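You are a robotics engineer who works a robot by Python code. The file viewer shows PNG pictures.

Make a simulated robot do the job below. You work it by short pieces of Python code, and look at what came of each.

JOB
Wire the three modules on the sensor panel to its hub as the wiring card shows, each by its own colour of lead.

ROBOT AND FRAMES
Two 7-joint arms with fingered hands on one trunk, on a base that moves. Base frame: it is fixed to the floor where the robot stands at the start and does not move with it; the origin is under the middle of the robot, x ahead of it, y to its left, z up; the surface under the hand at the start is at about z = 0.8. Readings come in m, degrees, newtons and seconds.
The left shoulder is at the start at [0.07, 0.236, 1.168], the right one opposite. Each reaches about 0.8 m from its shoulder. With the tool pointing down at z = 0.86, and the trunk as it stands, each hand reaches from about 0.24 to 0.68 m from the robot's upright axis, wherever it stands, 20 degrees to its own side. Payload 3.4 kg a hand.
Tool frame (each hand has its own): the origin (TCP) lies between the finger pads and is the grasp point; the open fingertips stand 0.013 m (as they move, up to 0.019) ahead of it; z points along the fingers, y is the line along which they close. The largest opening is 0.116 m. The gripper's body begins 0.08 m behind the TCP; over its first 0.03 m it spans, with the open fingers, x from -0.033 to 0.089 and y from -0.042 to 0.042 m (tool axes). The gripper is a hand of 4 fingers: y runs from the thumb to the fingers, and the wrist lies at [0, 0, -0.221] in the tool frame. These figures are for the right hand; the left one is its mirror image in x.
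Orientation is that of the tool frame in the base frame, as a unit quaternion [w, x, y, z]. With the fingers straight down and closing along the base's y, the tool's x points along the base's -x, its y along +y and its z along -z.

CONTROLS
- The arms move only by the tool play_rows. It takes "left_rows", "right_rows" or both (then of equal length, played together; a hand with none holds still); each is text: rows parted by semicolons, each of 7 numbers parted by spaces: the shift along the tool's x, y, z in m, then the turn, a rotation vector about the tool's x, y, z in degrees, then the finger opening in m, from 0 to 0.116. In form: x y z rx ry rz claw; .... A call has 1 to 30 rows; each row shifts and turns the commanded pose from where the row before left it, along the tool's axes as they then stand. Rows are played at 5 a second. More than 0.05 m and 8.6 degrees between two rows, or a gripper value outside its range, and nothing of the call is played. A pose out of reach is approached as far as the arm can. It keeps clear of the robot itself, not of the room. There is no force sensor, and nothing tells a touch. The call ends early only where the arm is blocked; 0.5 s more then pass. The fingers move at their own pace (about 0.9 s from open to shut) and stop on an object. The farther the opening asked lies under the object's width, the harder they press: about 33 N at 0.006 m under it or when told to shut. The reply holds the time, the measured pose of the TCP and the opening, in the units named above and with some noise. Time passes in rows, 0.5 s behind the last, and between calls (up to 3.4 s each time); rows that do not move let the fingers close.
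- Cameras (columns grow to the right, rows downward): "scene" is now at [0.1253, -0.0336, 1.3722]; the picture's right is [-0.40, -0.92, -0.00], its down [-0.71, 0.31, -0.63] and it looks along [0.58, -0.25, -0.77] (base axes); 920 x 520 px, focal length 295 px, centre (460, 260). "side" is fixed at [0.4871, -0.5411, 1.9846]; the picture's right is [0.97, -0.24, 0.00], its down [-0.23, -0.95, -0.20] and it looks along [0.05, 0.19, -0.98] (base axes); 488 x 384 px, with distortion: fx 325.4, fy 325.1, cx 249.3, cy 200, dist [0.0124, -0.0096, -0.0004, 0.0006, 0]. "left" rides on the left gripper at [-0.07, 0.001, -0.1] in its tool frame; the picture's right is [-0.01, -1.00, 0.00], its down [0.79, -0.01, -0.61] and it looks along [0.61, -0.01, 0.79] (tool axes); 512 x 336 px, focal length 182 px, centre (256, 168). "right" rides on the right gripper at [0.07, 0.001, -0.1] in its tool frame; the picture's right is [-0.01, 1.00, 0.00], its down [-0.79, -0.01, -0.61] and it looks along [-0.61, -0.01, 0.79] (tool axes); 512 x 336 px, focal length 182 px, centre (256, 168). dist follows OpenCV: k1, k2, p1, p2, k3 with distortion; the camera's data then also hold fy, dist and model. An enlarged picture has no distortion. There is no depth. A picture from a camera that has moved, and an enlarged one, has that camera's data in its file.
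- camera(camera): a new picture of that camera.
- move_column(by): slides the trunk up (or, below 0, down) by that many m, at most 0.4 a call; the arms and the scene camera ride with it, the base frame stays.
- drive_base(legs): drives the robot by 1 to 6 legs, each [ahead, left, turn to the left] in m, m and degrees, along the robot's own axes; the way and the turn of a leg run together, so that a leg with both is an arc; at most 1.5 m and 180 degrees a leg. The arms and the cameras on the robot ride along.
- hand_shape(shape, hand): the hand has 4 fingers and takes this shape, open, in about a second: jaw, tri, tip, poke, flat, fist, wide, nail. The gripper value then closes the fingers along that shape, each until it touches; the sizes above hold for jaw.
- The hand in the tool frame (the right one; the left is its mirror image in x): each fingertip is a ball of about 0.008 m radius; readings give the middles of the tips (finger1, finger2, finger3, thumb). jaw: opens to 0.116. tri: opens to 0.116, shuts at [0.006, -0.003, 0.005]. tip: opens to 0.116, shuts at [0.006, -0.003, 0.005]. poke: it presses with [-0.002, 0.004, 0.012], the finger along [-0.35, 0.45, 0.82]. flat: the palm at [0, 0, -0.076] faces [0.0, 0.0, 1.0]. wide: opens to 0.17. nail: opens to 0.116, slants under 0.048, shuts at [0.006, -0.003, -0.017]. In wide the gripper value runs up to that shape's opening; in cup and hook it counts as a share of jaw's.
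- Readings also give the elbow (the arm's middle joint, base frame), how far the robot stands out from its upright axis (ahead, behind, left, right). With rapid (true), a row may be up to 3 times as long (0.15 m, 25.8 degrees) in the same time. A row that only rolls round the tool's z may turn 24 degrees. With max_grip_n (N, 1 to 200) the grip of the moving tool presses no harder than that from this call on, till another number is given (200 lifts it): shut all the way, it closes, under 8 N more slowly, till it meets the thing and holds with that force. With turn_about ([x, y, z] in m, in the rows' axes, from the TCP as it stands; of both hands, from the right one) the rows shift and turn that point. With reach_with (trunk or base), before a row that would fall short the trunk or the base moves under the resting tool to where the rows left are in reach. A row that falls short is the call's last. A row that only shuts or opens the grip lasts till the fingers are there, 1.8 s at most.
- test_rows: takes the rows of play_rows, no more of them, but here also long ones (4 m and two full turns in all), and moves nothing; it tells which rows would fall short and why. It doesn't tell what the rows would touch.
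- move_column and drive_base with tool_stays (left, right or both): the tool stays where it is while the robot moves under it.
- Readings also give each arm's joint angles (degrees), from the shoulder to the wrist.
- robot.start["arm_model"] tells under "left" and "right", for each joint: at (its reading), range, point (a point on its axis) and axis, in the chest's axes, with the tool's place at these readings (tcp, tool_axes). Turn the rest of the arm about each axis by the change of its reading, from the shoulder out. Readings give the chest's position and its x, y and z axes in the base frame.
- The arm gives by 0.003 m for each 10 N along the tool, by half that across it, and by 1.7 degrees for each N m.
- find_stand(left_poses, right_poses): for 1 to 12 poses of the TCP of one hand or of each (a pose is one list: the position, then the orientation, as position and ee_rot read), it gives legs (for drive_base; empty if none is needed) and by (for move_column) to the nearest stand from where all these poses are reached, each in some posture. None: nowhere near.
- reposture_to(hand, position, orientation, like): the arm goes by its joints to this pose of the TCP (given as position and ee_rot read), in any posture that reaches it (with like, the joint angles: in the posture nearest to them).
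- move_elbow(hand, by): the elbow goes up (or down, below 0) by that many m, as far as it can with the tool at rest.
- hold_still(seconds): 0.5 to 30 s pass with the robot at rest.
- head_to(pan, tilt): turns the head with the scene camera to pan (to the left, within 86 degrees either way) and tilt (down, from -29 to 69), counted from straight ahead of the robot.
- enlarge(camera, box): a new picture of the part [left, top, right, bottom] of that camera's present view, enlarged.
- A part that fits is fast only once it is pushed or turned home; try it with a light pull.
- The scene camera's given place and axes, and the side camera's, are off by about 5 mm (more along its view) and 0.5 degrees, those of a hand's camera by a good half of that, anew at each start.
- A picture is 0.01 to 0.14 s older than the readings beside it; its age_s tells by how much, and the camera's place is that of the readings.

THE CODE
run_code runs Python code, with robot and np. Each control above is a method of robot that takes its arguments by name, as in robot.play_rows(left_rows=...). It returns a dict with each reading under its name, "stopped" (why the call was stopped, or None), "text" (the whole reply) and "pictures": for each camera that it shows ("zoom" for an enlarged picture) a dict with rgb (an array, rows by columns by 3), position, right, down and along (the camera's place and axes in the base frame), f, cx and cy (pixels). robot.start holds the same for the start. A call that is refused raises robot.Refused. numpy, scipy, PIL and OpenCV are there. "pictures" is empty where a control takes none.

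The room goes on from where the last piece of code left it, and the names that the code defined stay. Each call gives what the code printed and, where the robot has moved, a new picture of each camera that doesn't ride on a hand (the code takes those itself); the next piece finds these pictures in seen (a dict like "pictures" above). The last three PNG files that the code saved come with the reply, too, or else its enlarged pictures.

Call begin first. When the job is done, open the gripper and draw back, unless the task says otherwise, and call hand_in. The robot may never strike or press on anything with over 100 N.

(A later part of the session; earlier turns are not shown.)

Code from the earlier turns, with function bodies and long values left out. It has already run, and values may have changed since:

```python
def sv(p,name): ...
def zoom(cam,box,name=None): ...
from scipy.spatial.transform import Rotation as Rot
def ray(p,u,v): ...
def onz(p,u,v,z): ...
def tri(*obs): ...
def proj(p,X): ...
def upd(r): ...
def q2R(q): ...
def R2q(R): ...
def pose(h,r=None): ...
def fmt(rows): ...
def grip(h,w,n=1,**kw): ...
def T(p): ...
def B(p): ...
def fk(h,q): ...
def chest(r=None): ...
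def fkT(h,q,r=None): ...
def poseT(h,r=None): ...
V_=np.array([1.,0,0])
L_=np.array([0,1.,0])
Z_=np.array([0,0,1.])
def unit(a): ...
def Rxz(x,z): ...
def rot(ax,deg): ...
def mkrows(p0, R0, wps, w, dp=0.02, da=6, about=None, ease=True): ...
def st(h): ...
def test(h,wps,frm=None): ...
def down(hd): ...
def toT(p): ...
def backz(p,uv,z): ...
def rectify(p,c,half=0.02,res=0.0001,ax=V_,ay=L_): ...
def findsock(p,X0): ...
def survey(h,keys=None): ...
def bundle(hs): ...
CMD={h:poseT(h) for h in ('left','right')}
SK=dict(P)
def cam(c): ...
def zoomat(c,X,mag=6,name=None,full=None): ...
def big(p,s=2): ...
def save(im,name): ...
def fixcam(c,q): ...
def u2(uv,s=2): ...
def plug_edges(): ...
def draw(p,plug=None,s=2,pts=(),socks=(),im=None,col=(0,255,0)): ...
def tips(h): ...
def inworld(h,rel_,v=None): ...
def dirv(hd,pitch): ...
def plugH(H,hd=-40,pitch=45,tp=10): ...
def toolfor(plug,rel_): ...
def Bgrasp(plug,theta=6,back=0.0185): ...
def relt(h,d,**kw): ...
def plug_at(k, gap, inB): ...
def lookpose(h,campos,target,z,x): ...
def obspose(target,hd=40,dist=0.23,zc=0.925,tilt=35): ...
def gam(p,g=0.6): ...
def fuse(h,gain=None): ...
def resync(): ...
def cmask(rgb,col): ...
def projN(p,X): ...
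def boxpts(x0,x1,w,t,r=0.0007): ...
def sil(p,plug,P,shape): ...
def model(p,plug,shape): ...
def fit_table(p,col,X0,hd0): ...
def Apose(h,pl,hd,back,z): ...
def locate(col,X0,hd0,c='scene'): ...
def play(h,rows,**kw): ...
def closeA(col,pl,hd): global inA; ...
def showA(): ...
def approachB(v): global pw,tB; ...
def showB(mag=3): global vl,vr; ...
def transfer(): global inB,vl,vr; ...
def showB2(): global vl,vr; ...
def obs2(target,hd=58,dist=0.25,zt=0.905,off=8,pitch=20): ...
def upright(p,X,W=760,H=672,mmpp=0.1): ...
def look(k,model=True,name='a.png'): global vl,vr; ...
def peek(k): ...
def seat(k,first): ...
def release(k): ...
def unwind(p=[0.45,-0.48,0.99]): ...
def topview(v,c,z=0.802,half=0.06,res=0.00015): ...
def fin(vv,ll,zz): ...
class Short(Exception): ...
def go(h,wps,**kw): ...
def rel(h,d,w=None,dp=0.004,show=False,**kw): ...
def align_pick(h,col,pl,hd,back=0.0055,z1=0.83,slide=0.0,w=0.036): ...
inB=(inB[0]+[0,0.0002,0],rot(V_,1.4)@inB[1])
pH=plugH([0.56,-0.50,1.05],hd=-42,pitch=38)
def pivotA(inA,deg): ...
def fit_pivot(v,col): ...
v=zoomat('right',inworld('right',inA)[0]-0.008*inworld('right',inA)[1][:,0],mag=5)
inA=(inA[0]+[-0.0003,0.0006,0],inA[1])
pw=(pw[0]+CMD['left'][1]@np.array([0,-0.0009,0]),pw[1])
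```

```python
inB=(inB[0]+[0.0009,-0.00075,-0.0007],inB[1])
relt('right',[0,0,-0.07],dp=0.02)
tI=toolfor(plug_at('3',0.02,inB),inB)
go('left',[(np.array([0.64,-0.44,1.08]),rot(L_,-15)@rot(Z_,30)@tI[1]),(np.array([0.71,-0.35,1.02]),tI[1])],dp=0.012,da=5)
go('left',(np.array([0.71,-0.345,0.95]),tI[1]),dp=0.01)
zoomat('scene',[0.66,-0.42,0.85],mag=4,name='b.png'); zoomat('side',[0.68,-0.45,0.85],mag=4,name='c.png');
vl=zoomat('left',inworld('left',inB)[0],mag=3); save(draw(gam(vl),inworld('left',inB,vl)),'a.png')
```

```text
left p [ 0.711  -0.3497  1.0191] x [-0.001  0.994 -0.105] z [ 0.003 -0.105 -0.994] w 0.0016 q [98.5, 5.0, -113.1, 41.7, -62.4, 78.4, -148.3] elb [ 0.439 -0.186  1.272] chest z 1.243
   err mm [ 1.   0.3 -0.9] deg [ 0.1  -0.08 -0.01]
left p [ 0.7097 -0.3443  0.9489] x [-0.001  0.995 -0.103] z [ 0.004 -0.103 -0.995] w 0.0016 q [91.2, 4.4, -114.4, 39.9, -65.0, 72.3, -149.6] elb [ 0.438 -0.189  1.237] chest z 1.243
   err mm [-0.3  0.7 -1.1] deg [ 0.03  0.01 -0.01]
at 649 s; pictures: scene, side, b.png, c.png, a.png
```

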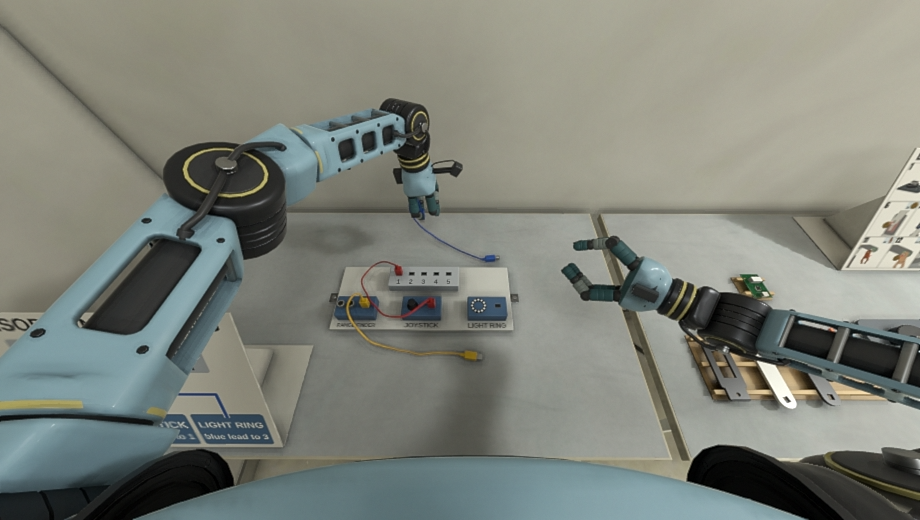

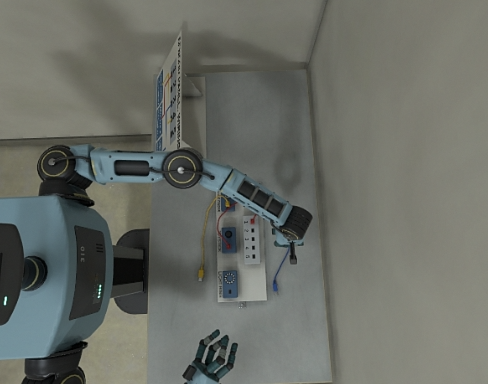

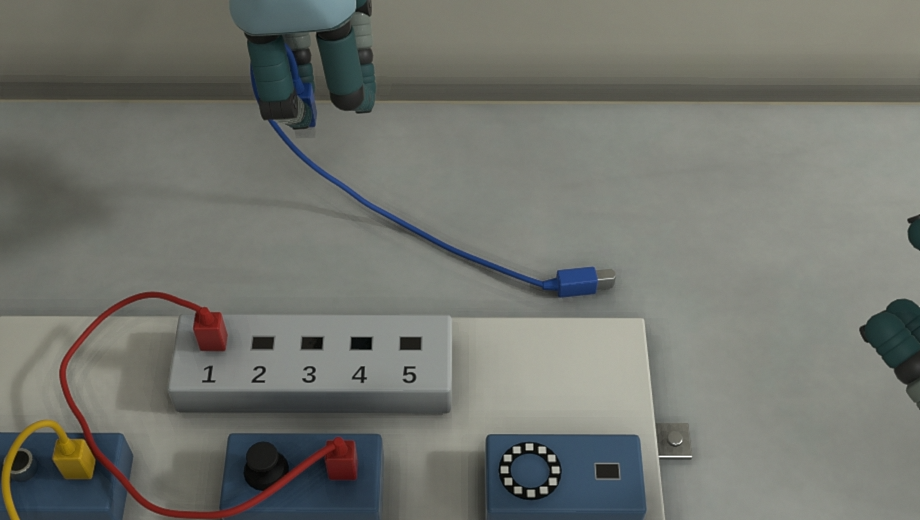

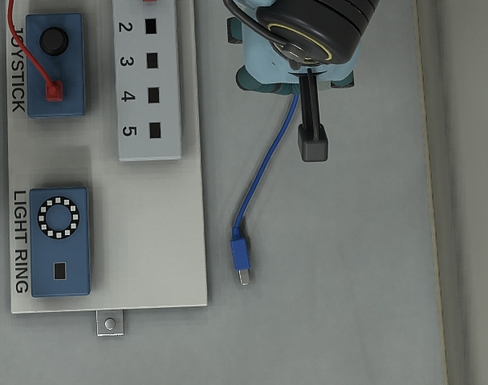

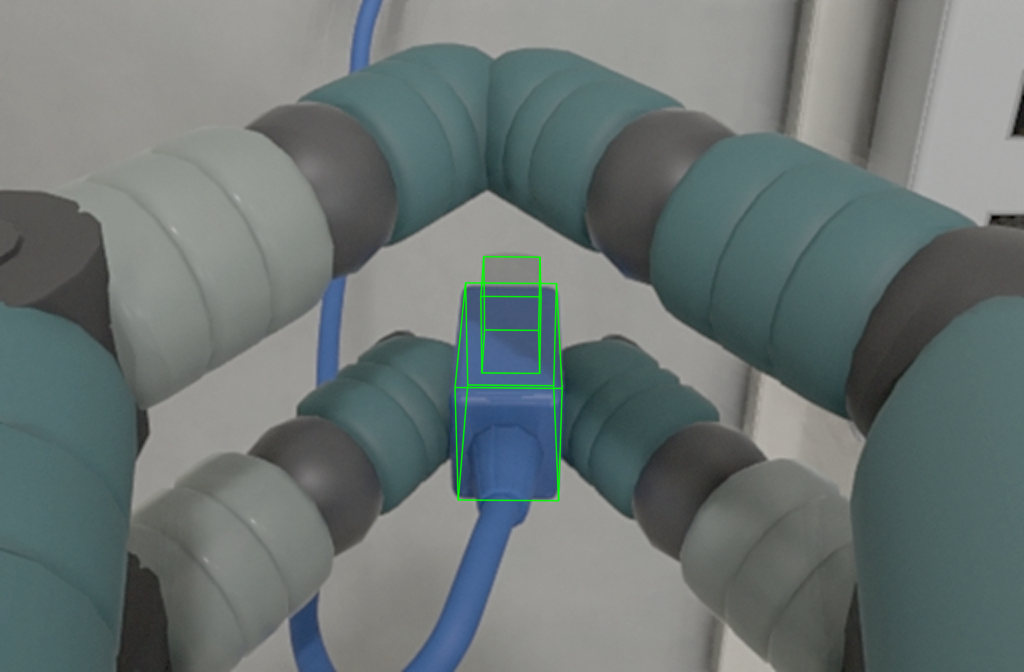

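```python
go('left',[(np.array([0.68,-0.345,0.915]),tI[1]),(tI[0]+[0.01,0,0.005],tI[1]),tI],dp=0.008)
tO=obs2(SK['3'],hd=50,dist=0.27,zt=0.918,pitch=17); print(tO[0])
wpsO=[(tO[0]+[0.03,-0.06,0.06],tO[1]),tO]
r=test('right',wpsO)
if 'every row' in r['text']:
    go('right',wpsO[0]); go('right',wpsO[1],dp=0.012)
    rel('left',[0,0,-0.017],dp=0.003); upd(robot.hold_still(seconds=0.5))
    look('3',name='a.png'); look('3',model=False,name='b.png')
zoomat('scene',[0.64,-0.40,0.85],mag=4,name='c.png');
```

```text
left p [ 0.6037 -0.3532  0.896 ] x [-0.001  0.995 -0.103] z [ 0.004 -0.103 -0.995] w 0.0016 q [97.8, 18.3, -124.0, 81.6, -72.8, 55.2, -125.2] elb [ 0.428 -0.123  1.261] chest z 1.241
   err mm [-1.7 -1.7 -0.3] deg [ 0.03  0.01 -0.01]
[ 0.4548 -0.4248  0.918 ]
every row is in reach
right fingertips at the last pose, as now bent (base frame): [[0.365, -0.527, 0.894], [0.345, -0.495, 0.894], [0.357, -0.488, 0.937], [0.376, -0.52, 0.936]]
right p [ 0.4856 -0.4856  0.9776] x [ 0.667 -0.745 -0.005] z [ 0.711  0.639 -0.294] w 0.0287 q [31.8, 69.0, -84.0, 139.9, -41.4, -34.2, -90.0] elb [ 0.244 -0.907  1.139] chest z 1.2418
   err mm [ 0.7 -0.7 -0.4] deg [-0.08  0.06  0.3 ]
right p [ 0.4559 -0.4241  0.9174] x [ 0.667 -0.745 -0.005] z [ 0.711  0.639 -0.294] w 0.0287 q [24.1, 51.6, -88.2, 128.8, -50.9, -41.5, -92.2] elb [ 0.254 -0.857  1.066] chest z 1.2418
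   err mm [ 1.1  0.7 -0.6] deg [-0.08  0.06  0.3 ]
tip-socket mm [-0.   0.1  2.5] axis [ 0.003 -0.002 -1.   ] w [ 0.002 -1.     0.002] cmd [ 0.6051 -0.3518  0.8792] meas [ 0.6052 -0.3503  0.8786] obs right [ 0.77 -0.64  0.  ]
tip-socket mm [-0.   0.1  2.5] axis [ 0.003 -0.002 -1.   ] w [ 0.002 -1.     0.002] cmd [ 0.6051 -0.3518  0.8792] meas [ 0.6052 -0.3503  0.8786] obs right [ 0.77 -0.64  0.  ]
at 661 s; pictures: scene, side, a.png, b.png, c.png
```

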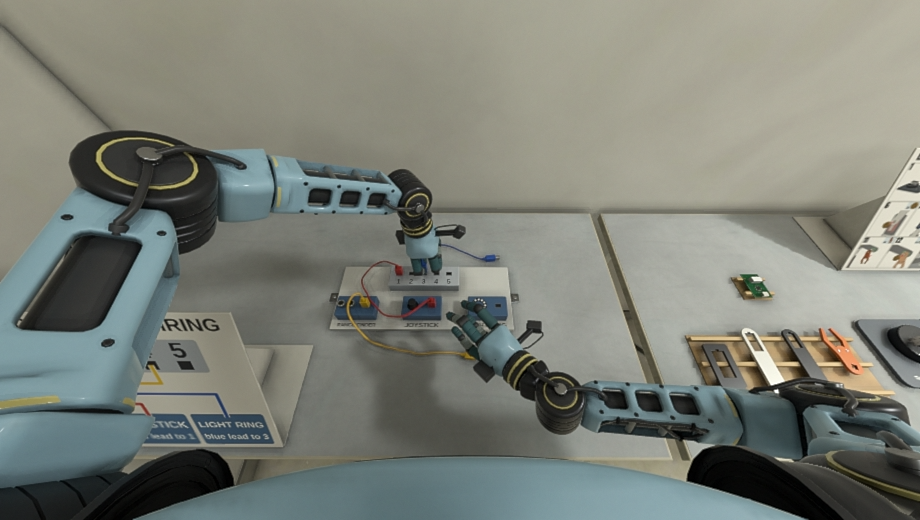

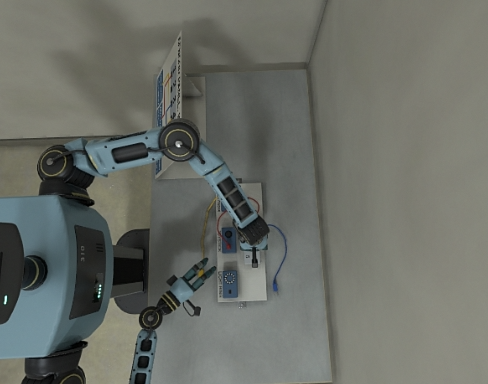

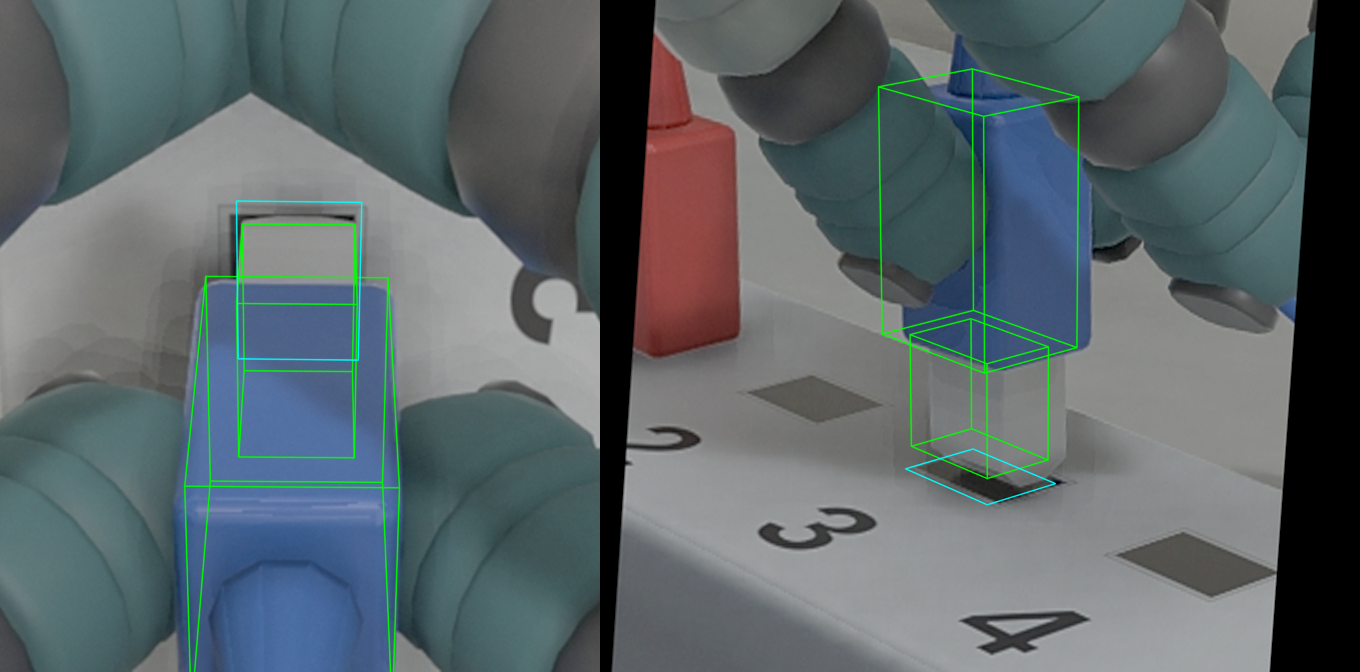

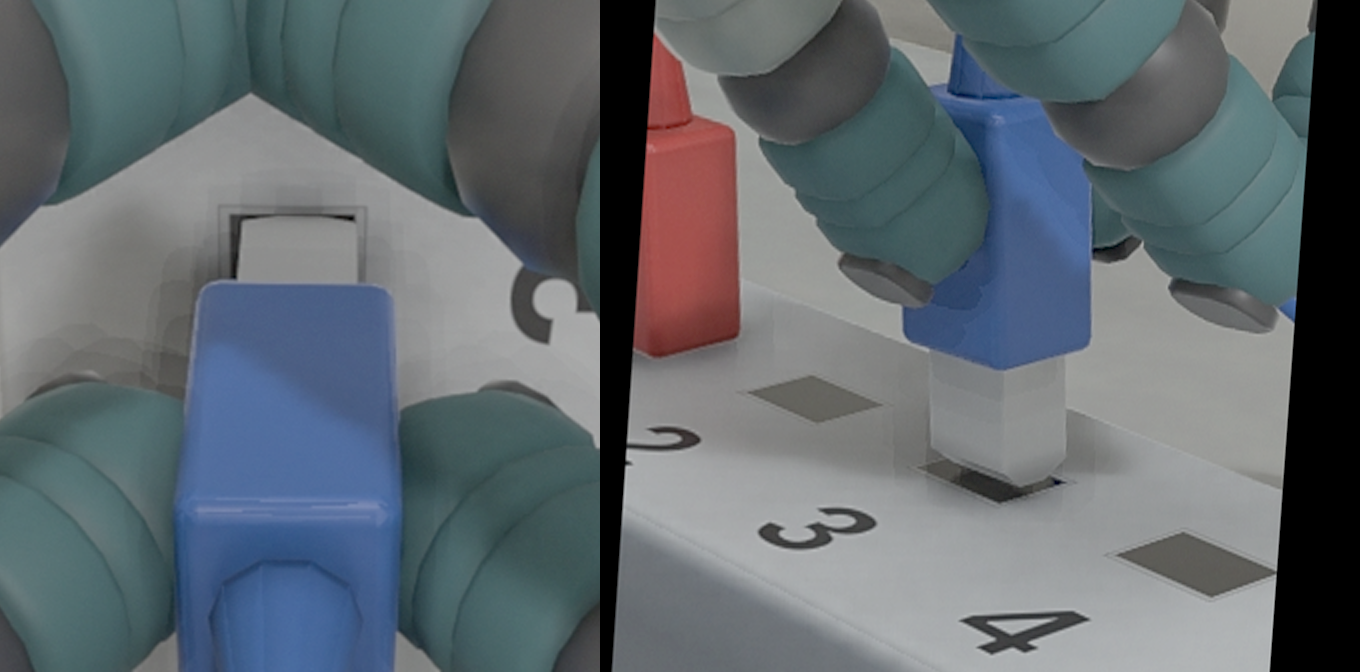

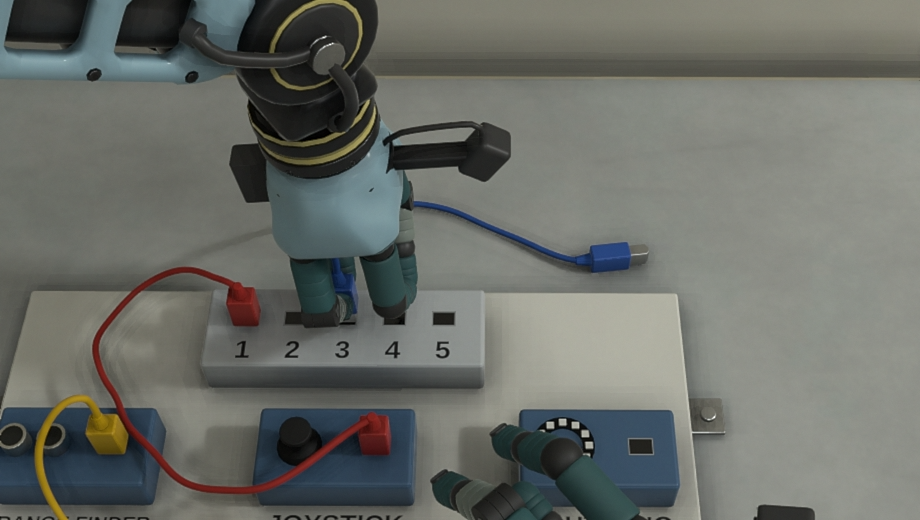

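```python
rel('left',[0.0004,0.0011,-0.0005],dp=0.001); rel('left',[0,0,-0.007],dp=0.001); look('3',model=False)
```

```text
tip-socket mm [-0.2  1.  -4.8] axis [ 0.003  0.002 -1.   ] w [ 0.004 -1.    -0.002] cmd [ 0.6055 -0.3507  0.8717] meas [ 0.6051 -0.3506  0.8722] obs right [ 0.77 -0.64  0.  ]
at 664 s; pictures: scene, side, a.png
```

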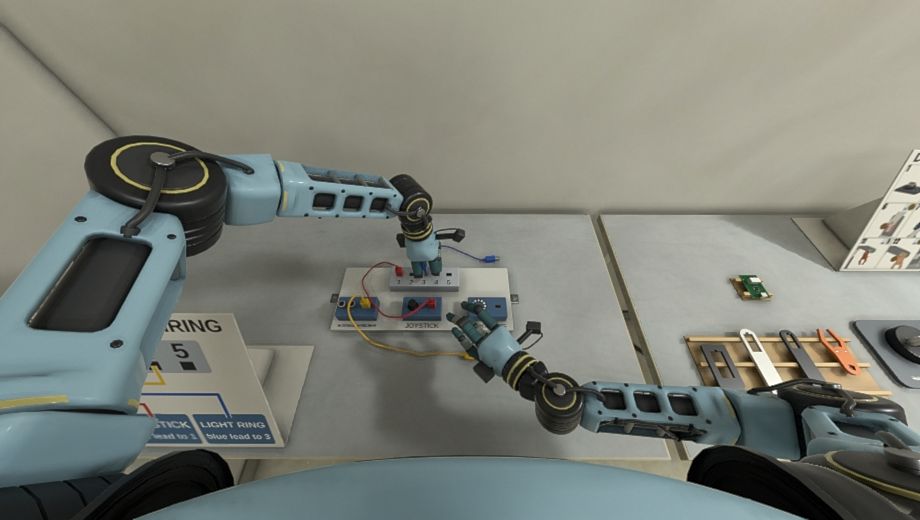

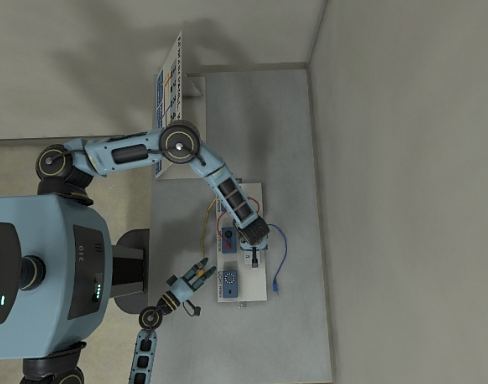

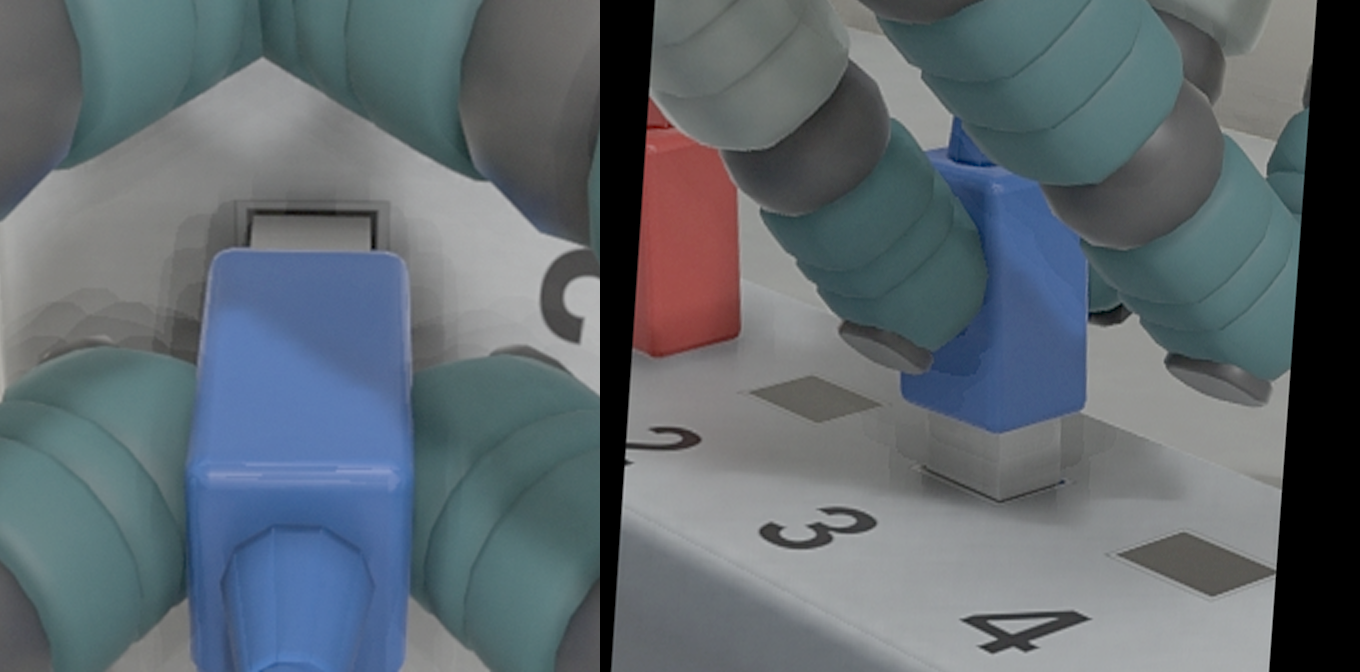

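```python
seat('3',0.008)
```

```text
left p [ 0.6056 -0.3503  0.8682] x [-0.001  0.995 -0.101] z [ 0.008 -0.101 -0.995] w 0.0017 q [93.8, 16.0, -125.7, 77.5, -73.7, 52.4, -126.3] elb [ 0.433 -0.131  1.25 ] chest z 1.2475
   err mm [0.1 0.4 4.5] deg [-0.21  0.11  0.01]
left p [ 0.605  -0.3523  0.8641] x [-0.001  0.995 -0.099] z [ 0.005 -0.099 -0.995] w 0.0014 q [93.1, 15.7, -125.8, 76.9, -73.9, 52.1, -126.4] elb [ 0.432 -0.133  1.247] chest z 1.2475
   err mm [-0.5 -1.6  3.9] deg [-0.03  0.26 -0.  ]
cmd z 0.8602 meas z 0.8641 0.0014
left p [ 0.605  -0.3524  0.8636] x [-0.001  0.995 -0.097] z [ 0.006 -0.097 -0.995] w 0.0014 q [93.0, 15.5, -125.8, 76.6, -73.9, 52.2, -126.4] elb [ 0.434 -0.134  1.245] chest z 1.247
   err mm [-0.5 -1.7  6.4] deg [-0.1   0.35  0.  ]
cmd z 0.8572 meas z 0.8636 0.0014
cmd z 0.8657 meas z 0.8647 0.0014
left p [ 0.6043 -0.3506  0.8635] x [-0.001  0.995 -0.099] z [ 0.005 -0.099 -0.995] w 0.0014 q [93.0, 15.8, -125.6, 76.9, -74.1, 52.2, -126.4] elb [ 0.433 -0.133  1.244] chest z 1.2478
   err mm [-1.2  0.1  4.3] deg [-0.03  0.26 -0.  ]
cmd z 0.8632 meas z 0.8639 0.0014
at 674 s; pictures: scene, side, a.png
```

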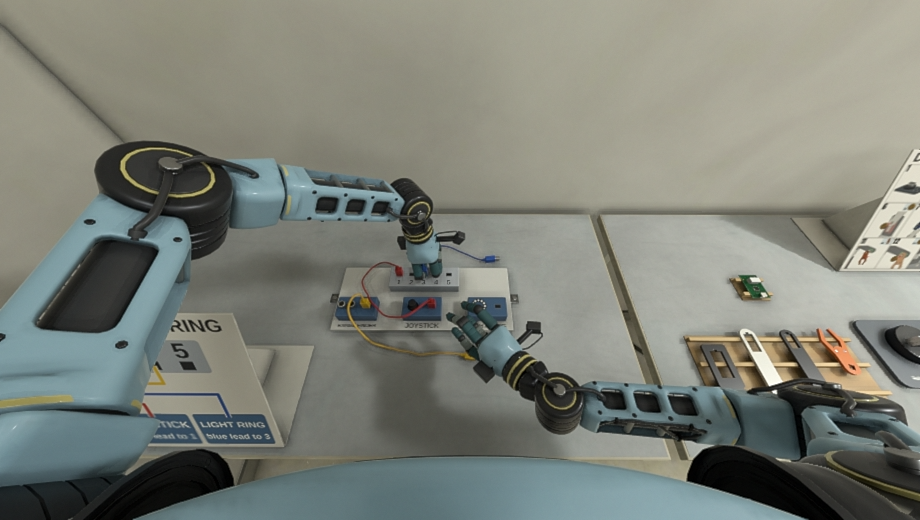

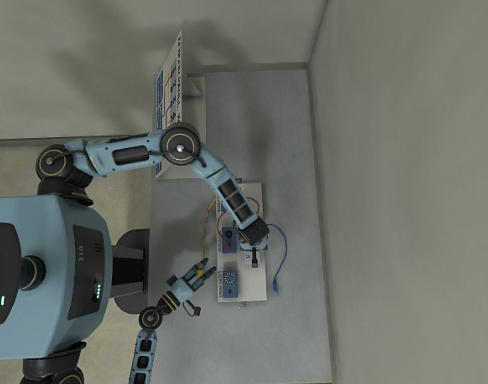

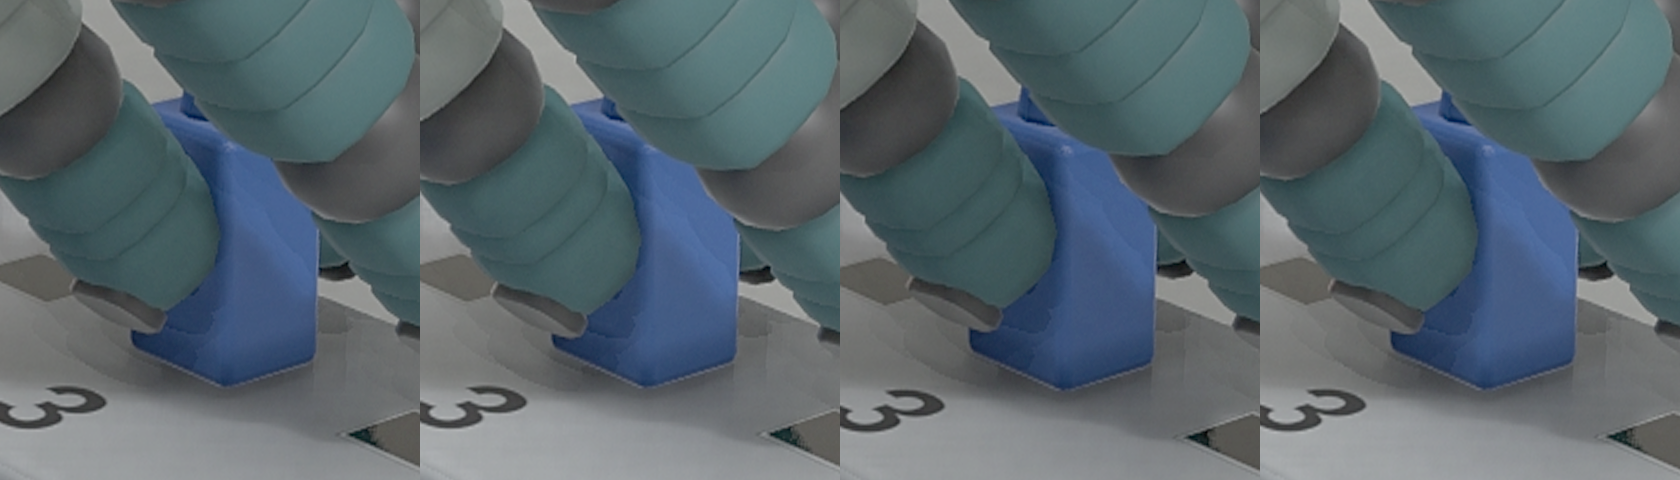

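```python
release('3')
go('left',(np.array([0.56,-0.20,1.15]),down(150)))
go('right',(tO[0]+[0.04,-0.03,0.06],tO[1]))
wps=unwind([0.52,-0.48,1.0])[:2]+[(np.array([0.47,-0.56,0.98]),down(-70))]
r=test('right',wps)
if 'every row' in r['text']: go('right',wps)
zoomat('scene',[0.57,-0.38,0.83],mag=3,name='b.png'); zoomat('side',[0.60,-0.38,0.85],mag=4,name='c.png');
```

```text
left p [ 0.5588 -0.1996  1.1493] x [-0.864  0.503  0.001] z [-0.002 -0.002 -1.   ] w 0.0267 q [135.2, 45.5, -124.4, 100.7, -60.3, 85.7, -76.4] elb [ 0.318 -0.006  1.38 ] chest z 1.2448
   err mm [-1.2  0.4 -0.7] deg [0.15 0.07 0.2 ]
right p [ 0.4959 -0.4542  0.9786] x [ 0.668 -0.744  0.004] z [ 0.711  0.637 -0.298] w 0.0287 q [33.9, 61.0, -84.3, 137.2, -34.3, -38.0, -97.8] elb [ 0.265 -0.883  1.114] chest z 1.2448
   err mm [1.  0.6 0.6] deg [-0.33  0.13 -0.22]
every row is in reach
right fingertips at the last pose, as now bent (base frame): [[0.323, -0.667, 0.974], [0.318, -0.63, 0.975], [0.363, -0.623, 0.975], [0.367, -0.661, 0.974]]
right p [ 0.4687 -0.5582  0.9805] x [ 0.34  -0.94   0.004] z [ 0.003 -0.004 -1.   ] w 0.0287 q [118.3, 41.1, -127.2, 126.2, -82.6, 64.1, 57.6] elb [ 0.378 -0.821  1.335] chest z 1.2442
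   err mm [-1.3  1.8  0.5] deg [0.06 0.25 0.13]
at 692 s; pictures: scene, side, a.png, b.png, c.png
```

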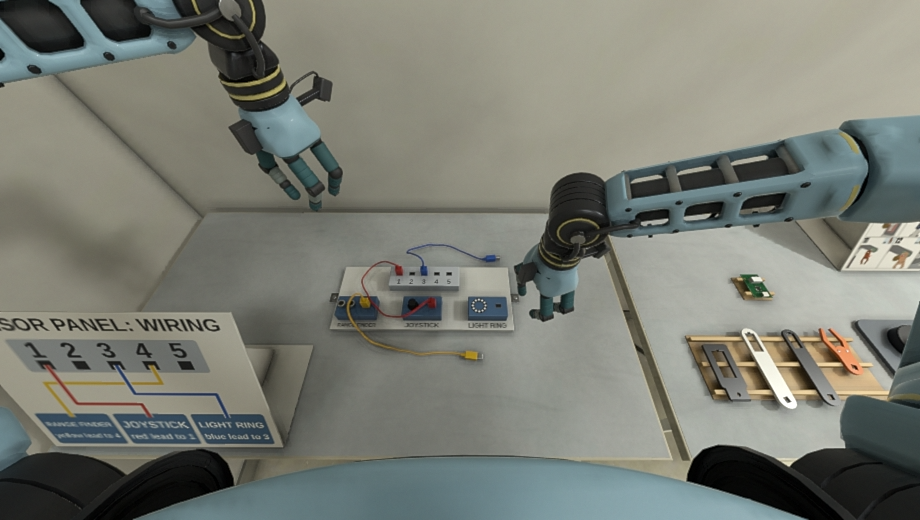

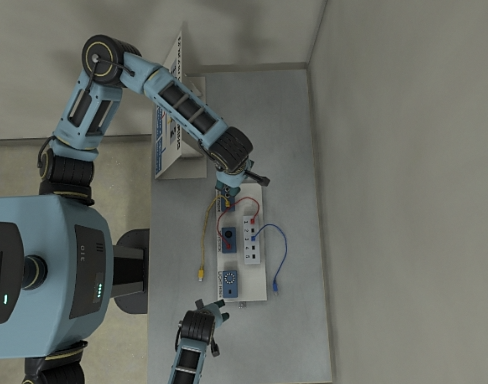

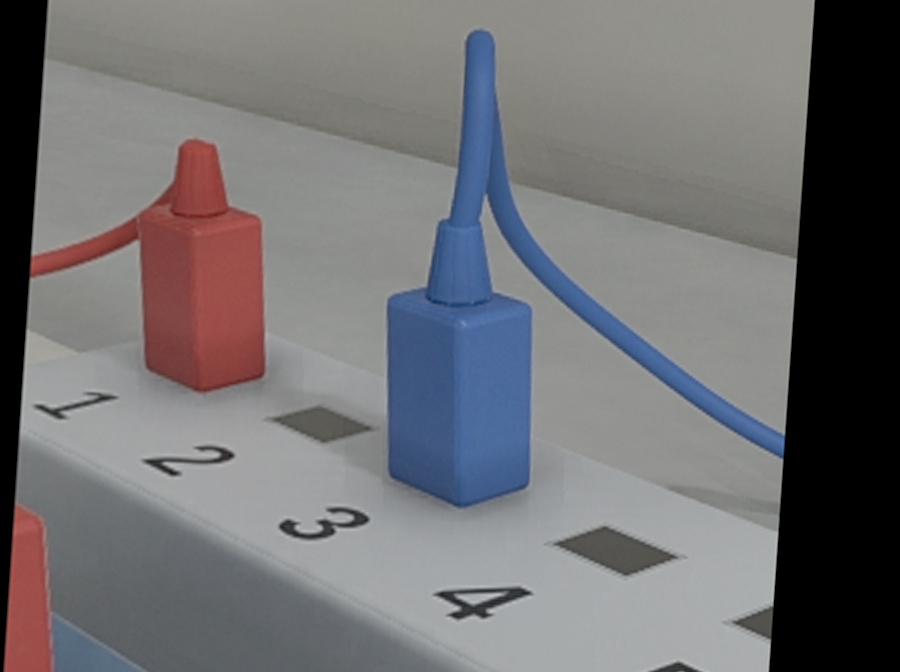

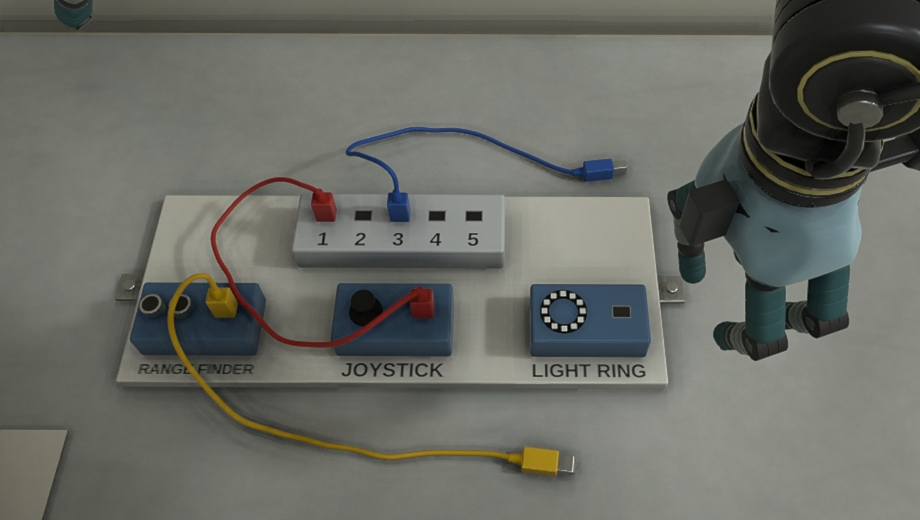

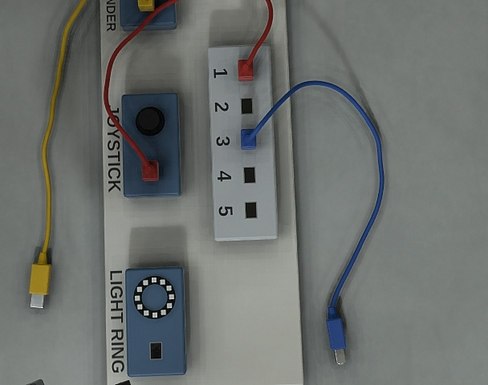

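```python
def closeA(col,pl,hd):
    global inA
    grip('right',0.020); r=grip('right',0.008,n=1,max_grip_n=20)
    v=zoomat('right',pl[0]-0.008*pl[1][:,0],mag=3); pl,hd=fit_table(v,col,pl[0],hd)
    p,R=v['tool']; inA=(R.T@(pl[0]-p),R.T@pl[1]); print('inA',inA[0],np.degrees(Rot.from_matrix(inA[1]@rot(V_,180)).as_rotvec()).round(1))
    rel('right',[0,0,0.006],dp=0.003); r=grip('right',0.004,n=2,max_grip_n=30); print(r['right_gripper_width'],r['right_fingertips'])
    rel('right',[0,0,0.024],dp=0.005)
    return draw(gam(v),pl,s=1.5)
pl,hd,im=locate('yellow',np.array([0.405,-0.46,0.806]),-92)
t=Apose('right',pl,hd,0.0055,0.875); go('right',t,w=0.05); upd(robot.hold_still(seconds=0.5))
v=zoomat('right',pl[0],mag=3.5); pl,hd=fit_table(v,'yellow',pl[0],hd)
pl,hd,im=align_pick('right','yellow',pl,hd); save(im,'a.png')
```

```text
fit [ 0.4186 -0.4555  0.8058] hd -96.4 res 0.79
right p [ 0.4167 -0.4692  0.8747] x [-0.109 -0.994  0.005] z [ 0.003 -0.006 -1.   ] w 0.0498 q [101.3, 16.7, -128.3, 119.7, -98.6, 54.7, 109.4] elb [ 0.44  -0.715  1.275] chest z 1.2415
   err mm [-0.4 -0.3 -0.3] deg [ 0.21  0.29 -0.2 ]
fit [ 0.4162 -0.4593  0.8058] hd -97.0 res 0.17
fit [ 0.4165 -0.4592  0.8058] hd -96.7 res 0.21
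move [ -0.1   0.1 -15.3] [-0.1  0.   0.5]
right p [ 0.4141 -0.4731  0.814 ] x [-0.117 -0.993  0.001] z [ 0.001 -0.001 -1.   ] w 0.0358 q [90.9, 15.7, -131.2, 113.0, -108.0, 52.5, 110.8] elb [ 0.443 -0.709  1.225] chest z 1.2434
   err mm [-0.4 -0.4 -0.5] deg [ 0.11 -0.09  0.19]
at 700 s; pictures: scene, side, a.png
```

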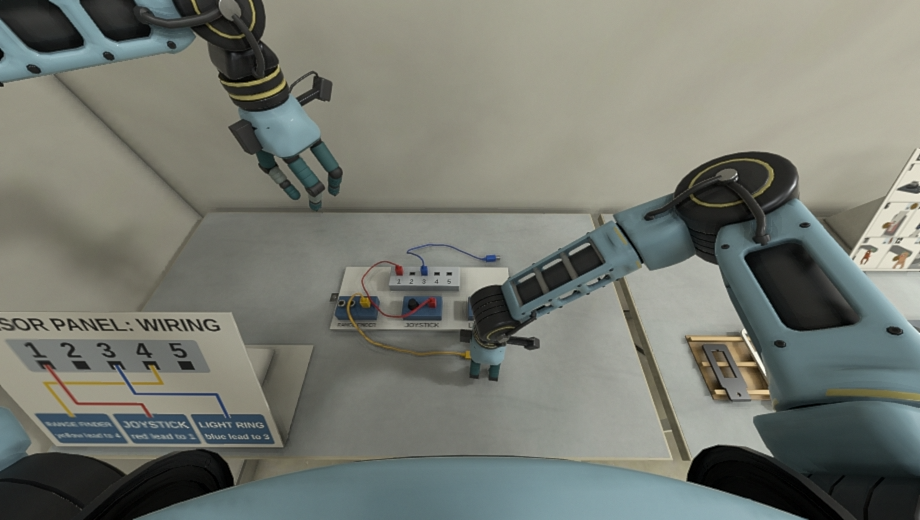

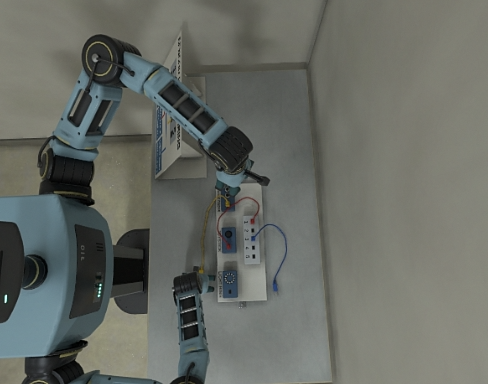

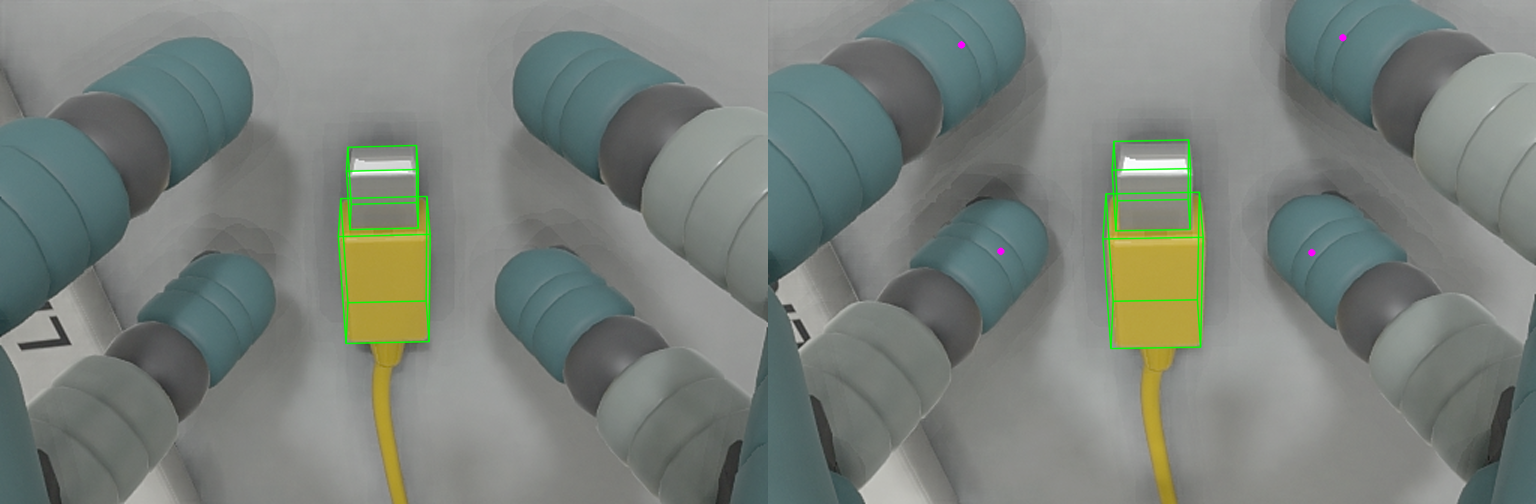

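```python
i1=closeA('yellow',pl,hd)
go('right',[(np.array([0.43,-0.45,0.95]),down(-90)),(np.array([0.47,-0.44,1.04]),down(-75))],dp=0.012,da=5)
pH=plugH([0.585,-0.43,1.04],hd=-55,pitch=35); tA=toolfor(pH,inA); tB=Bgrasp(pH)
r=test('right',[tA])
if 'every row' in r['text']:
    go('right',tA,dp=0.012,da=4); upd(robot.hold_still(seconds=1))
v,i2=showA(); save(np.hstack([i1,i2]),'a.png')
zoomat('scene',[0.54,-0.34,0.95],mag=2.5,name='b.png'); zoomat('side',[0.55,-0.33,0.95],mag=4,name='c.png');
```

```text
fit [ 0.416  -0.4576  0.8058] hd -97.4 res 0.25
inA [-0.015   0.0002  0.0086] [0.1 0.1 0.7]
0.013 [[0.0192, 0.0026, -0.0006], [-0.0187, 0.0124, 0.0037], [-0.0186, -0.0126, 0.0046], [0.0194, -0.0065, 0.0008]]
right p [ 0.4694 -0.4393  1.0404] x [ 0.255 -0.967  0.007] z [-0.002 -0.008 -1.   ] w 0.013 q [111.8, 21.8, -106.8, 112.6, -74.1, 75.3, 71.9] elb [ 0.423 -0.731  1.334] chest z 1.243
   err mm [-0.6  0.7  0.4] deg [-0.25  0.4   0.25]
every row is in reach
right fingertips at the last pose, as now bent (base frame): [[0.486, -0.571, 1.019], [0.474, -0.537, 1.033], [0.483, -0.548, 1.053], [0.491, -0.575, 1.027]]
right p [ 0.5853 -0.4469  1.0314] x [ 0.475 -0.677 -0.562] z [ 0.748  0.647 -0.147] w 0.0131 q [-0.2, 32.0, -31.2, 126.7, -161.9, 25.3, 44.3] elb [ 0.2   -0.793  1.001] chest z 1.243
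   err mm [-0.5 -1.1 -1.5] deg [-0.12  0.19 -0.14]
at 725 s; pictures: scene, side, a.png, b.png, c.png
```

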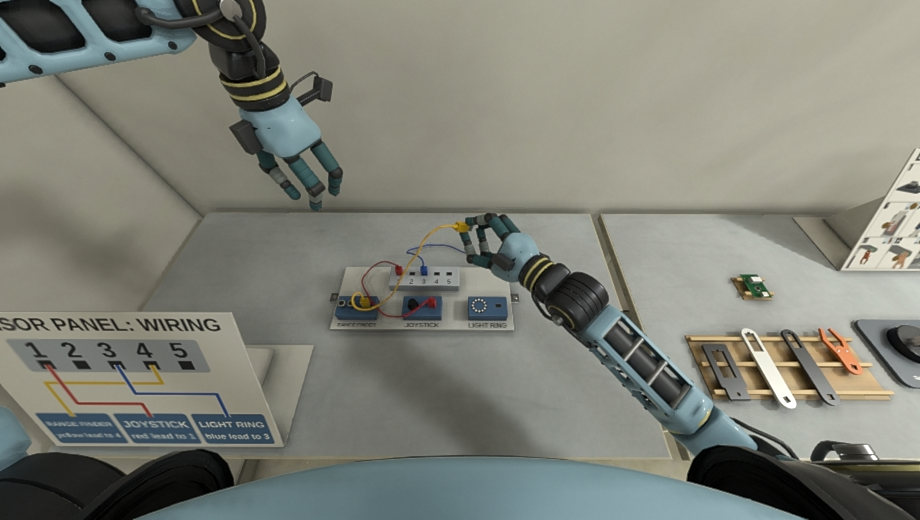

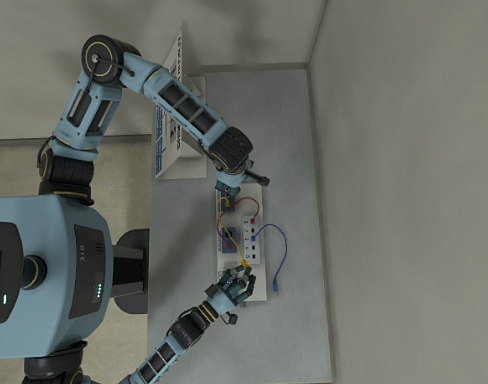

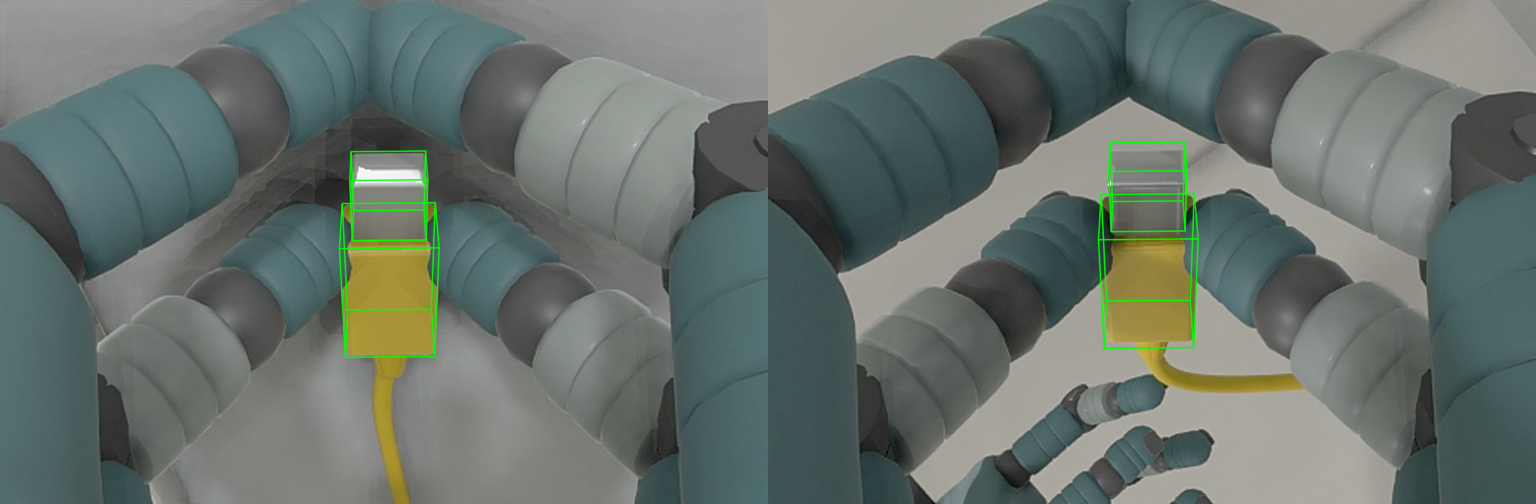

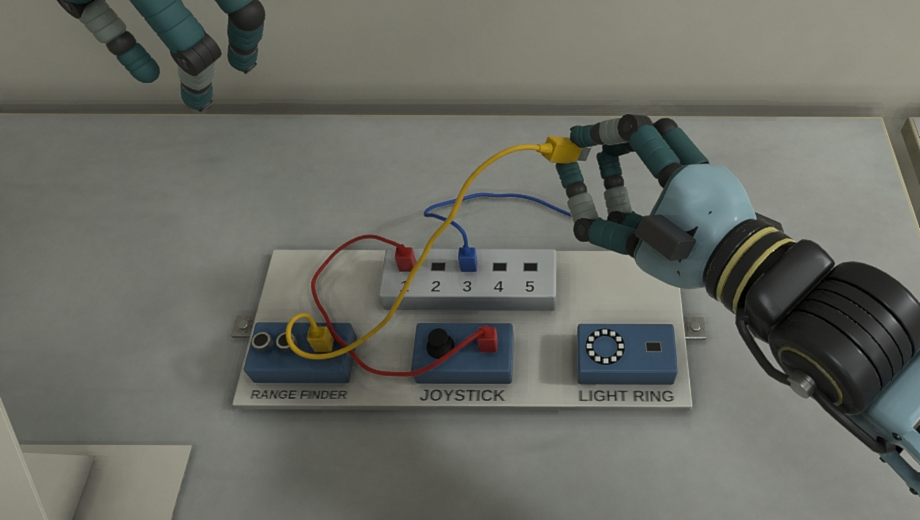

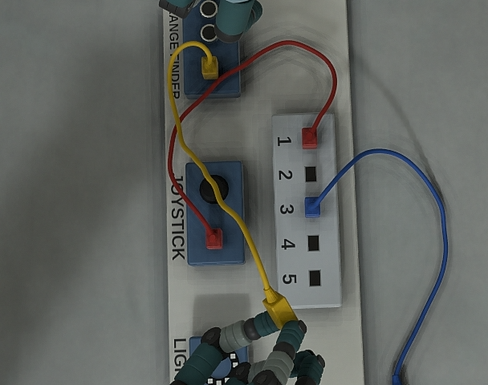

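```python
v=zoomat('right',inworld('right',inA)[0]-0.008*inworld('right',inA)[1][:,0],mag=5); d=fit_pivot(v,'yellow')
save(np.hstack([draw(gam(v),inworld('right',pivotA(inA,dd),v))[:,250:774] for dd in (3,6,9)]),'b.png')
inA=pivotA(inA,6); inA=(inA[0]+[-0.0003,0,0],inA[1])
tB=Bgrasp(inworld('right',inA,v),back=0.0175)
r=test('left',[(tB[0]-0.07*tB[1][:,2]-0.06*tB[1][:,0],tB[1]),tB])
if 'every row' in r['text']: approachB(v)
```

```text
[(5447.1953125, np.float64(3.0)), (5447.4716796875, np.float64(2.0)), (5511.96630859375, np.float64(1.0))]
every row is in reach
left fingertips at the last pose, as now bent (base frame): [[0.511, -0.535, 1.078], [0.498, -0.522, 1.045], [0.46, -0.539, 1.053], [0.474, -0.553, 1.086]]
left p [ 0.5769 -0.383   1.1513] x [-0.425  0.281 -0.86 ] z [ 0.432 -0.772 -0.466] w 0.0282 q [120.8, 58.3, -120.7, 125.5, -79.9, 15.7, -75.9] elb [0.308 0.033 1.313] chest z 1.2413
   err mm [-2.   0.6 -0.5] deg [ 0.3  -0.04  0.01]
left p [ 0.5721 -0.4011  1.0784] x [-0.426  0.281 -0.86 ] z [ 0.433 -0.771 -0.467] w 0.0282 q [102.3, 56.0, -114.9, 125.1, -118.5, 13.2, -48.4] elb [0.336 0.024 1.27 ] chest z 1.2418
   err mm [-1.   0.2 -0.8] deg [ 0.26  0.01 -0.04]
plug in B [20.1  0.4 46.5]
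at 735 s; pictures: scene, side, b.png, a.png
```

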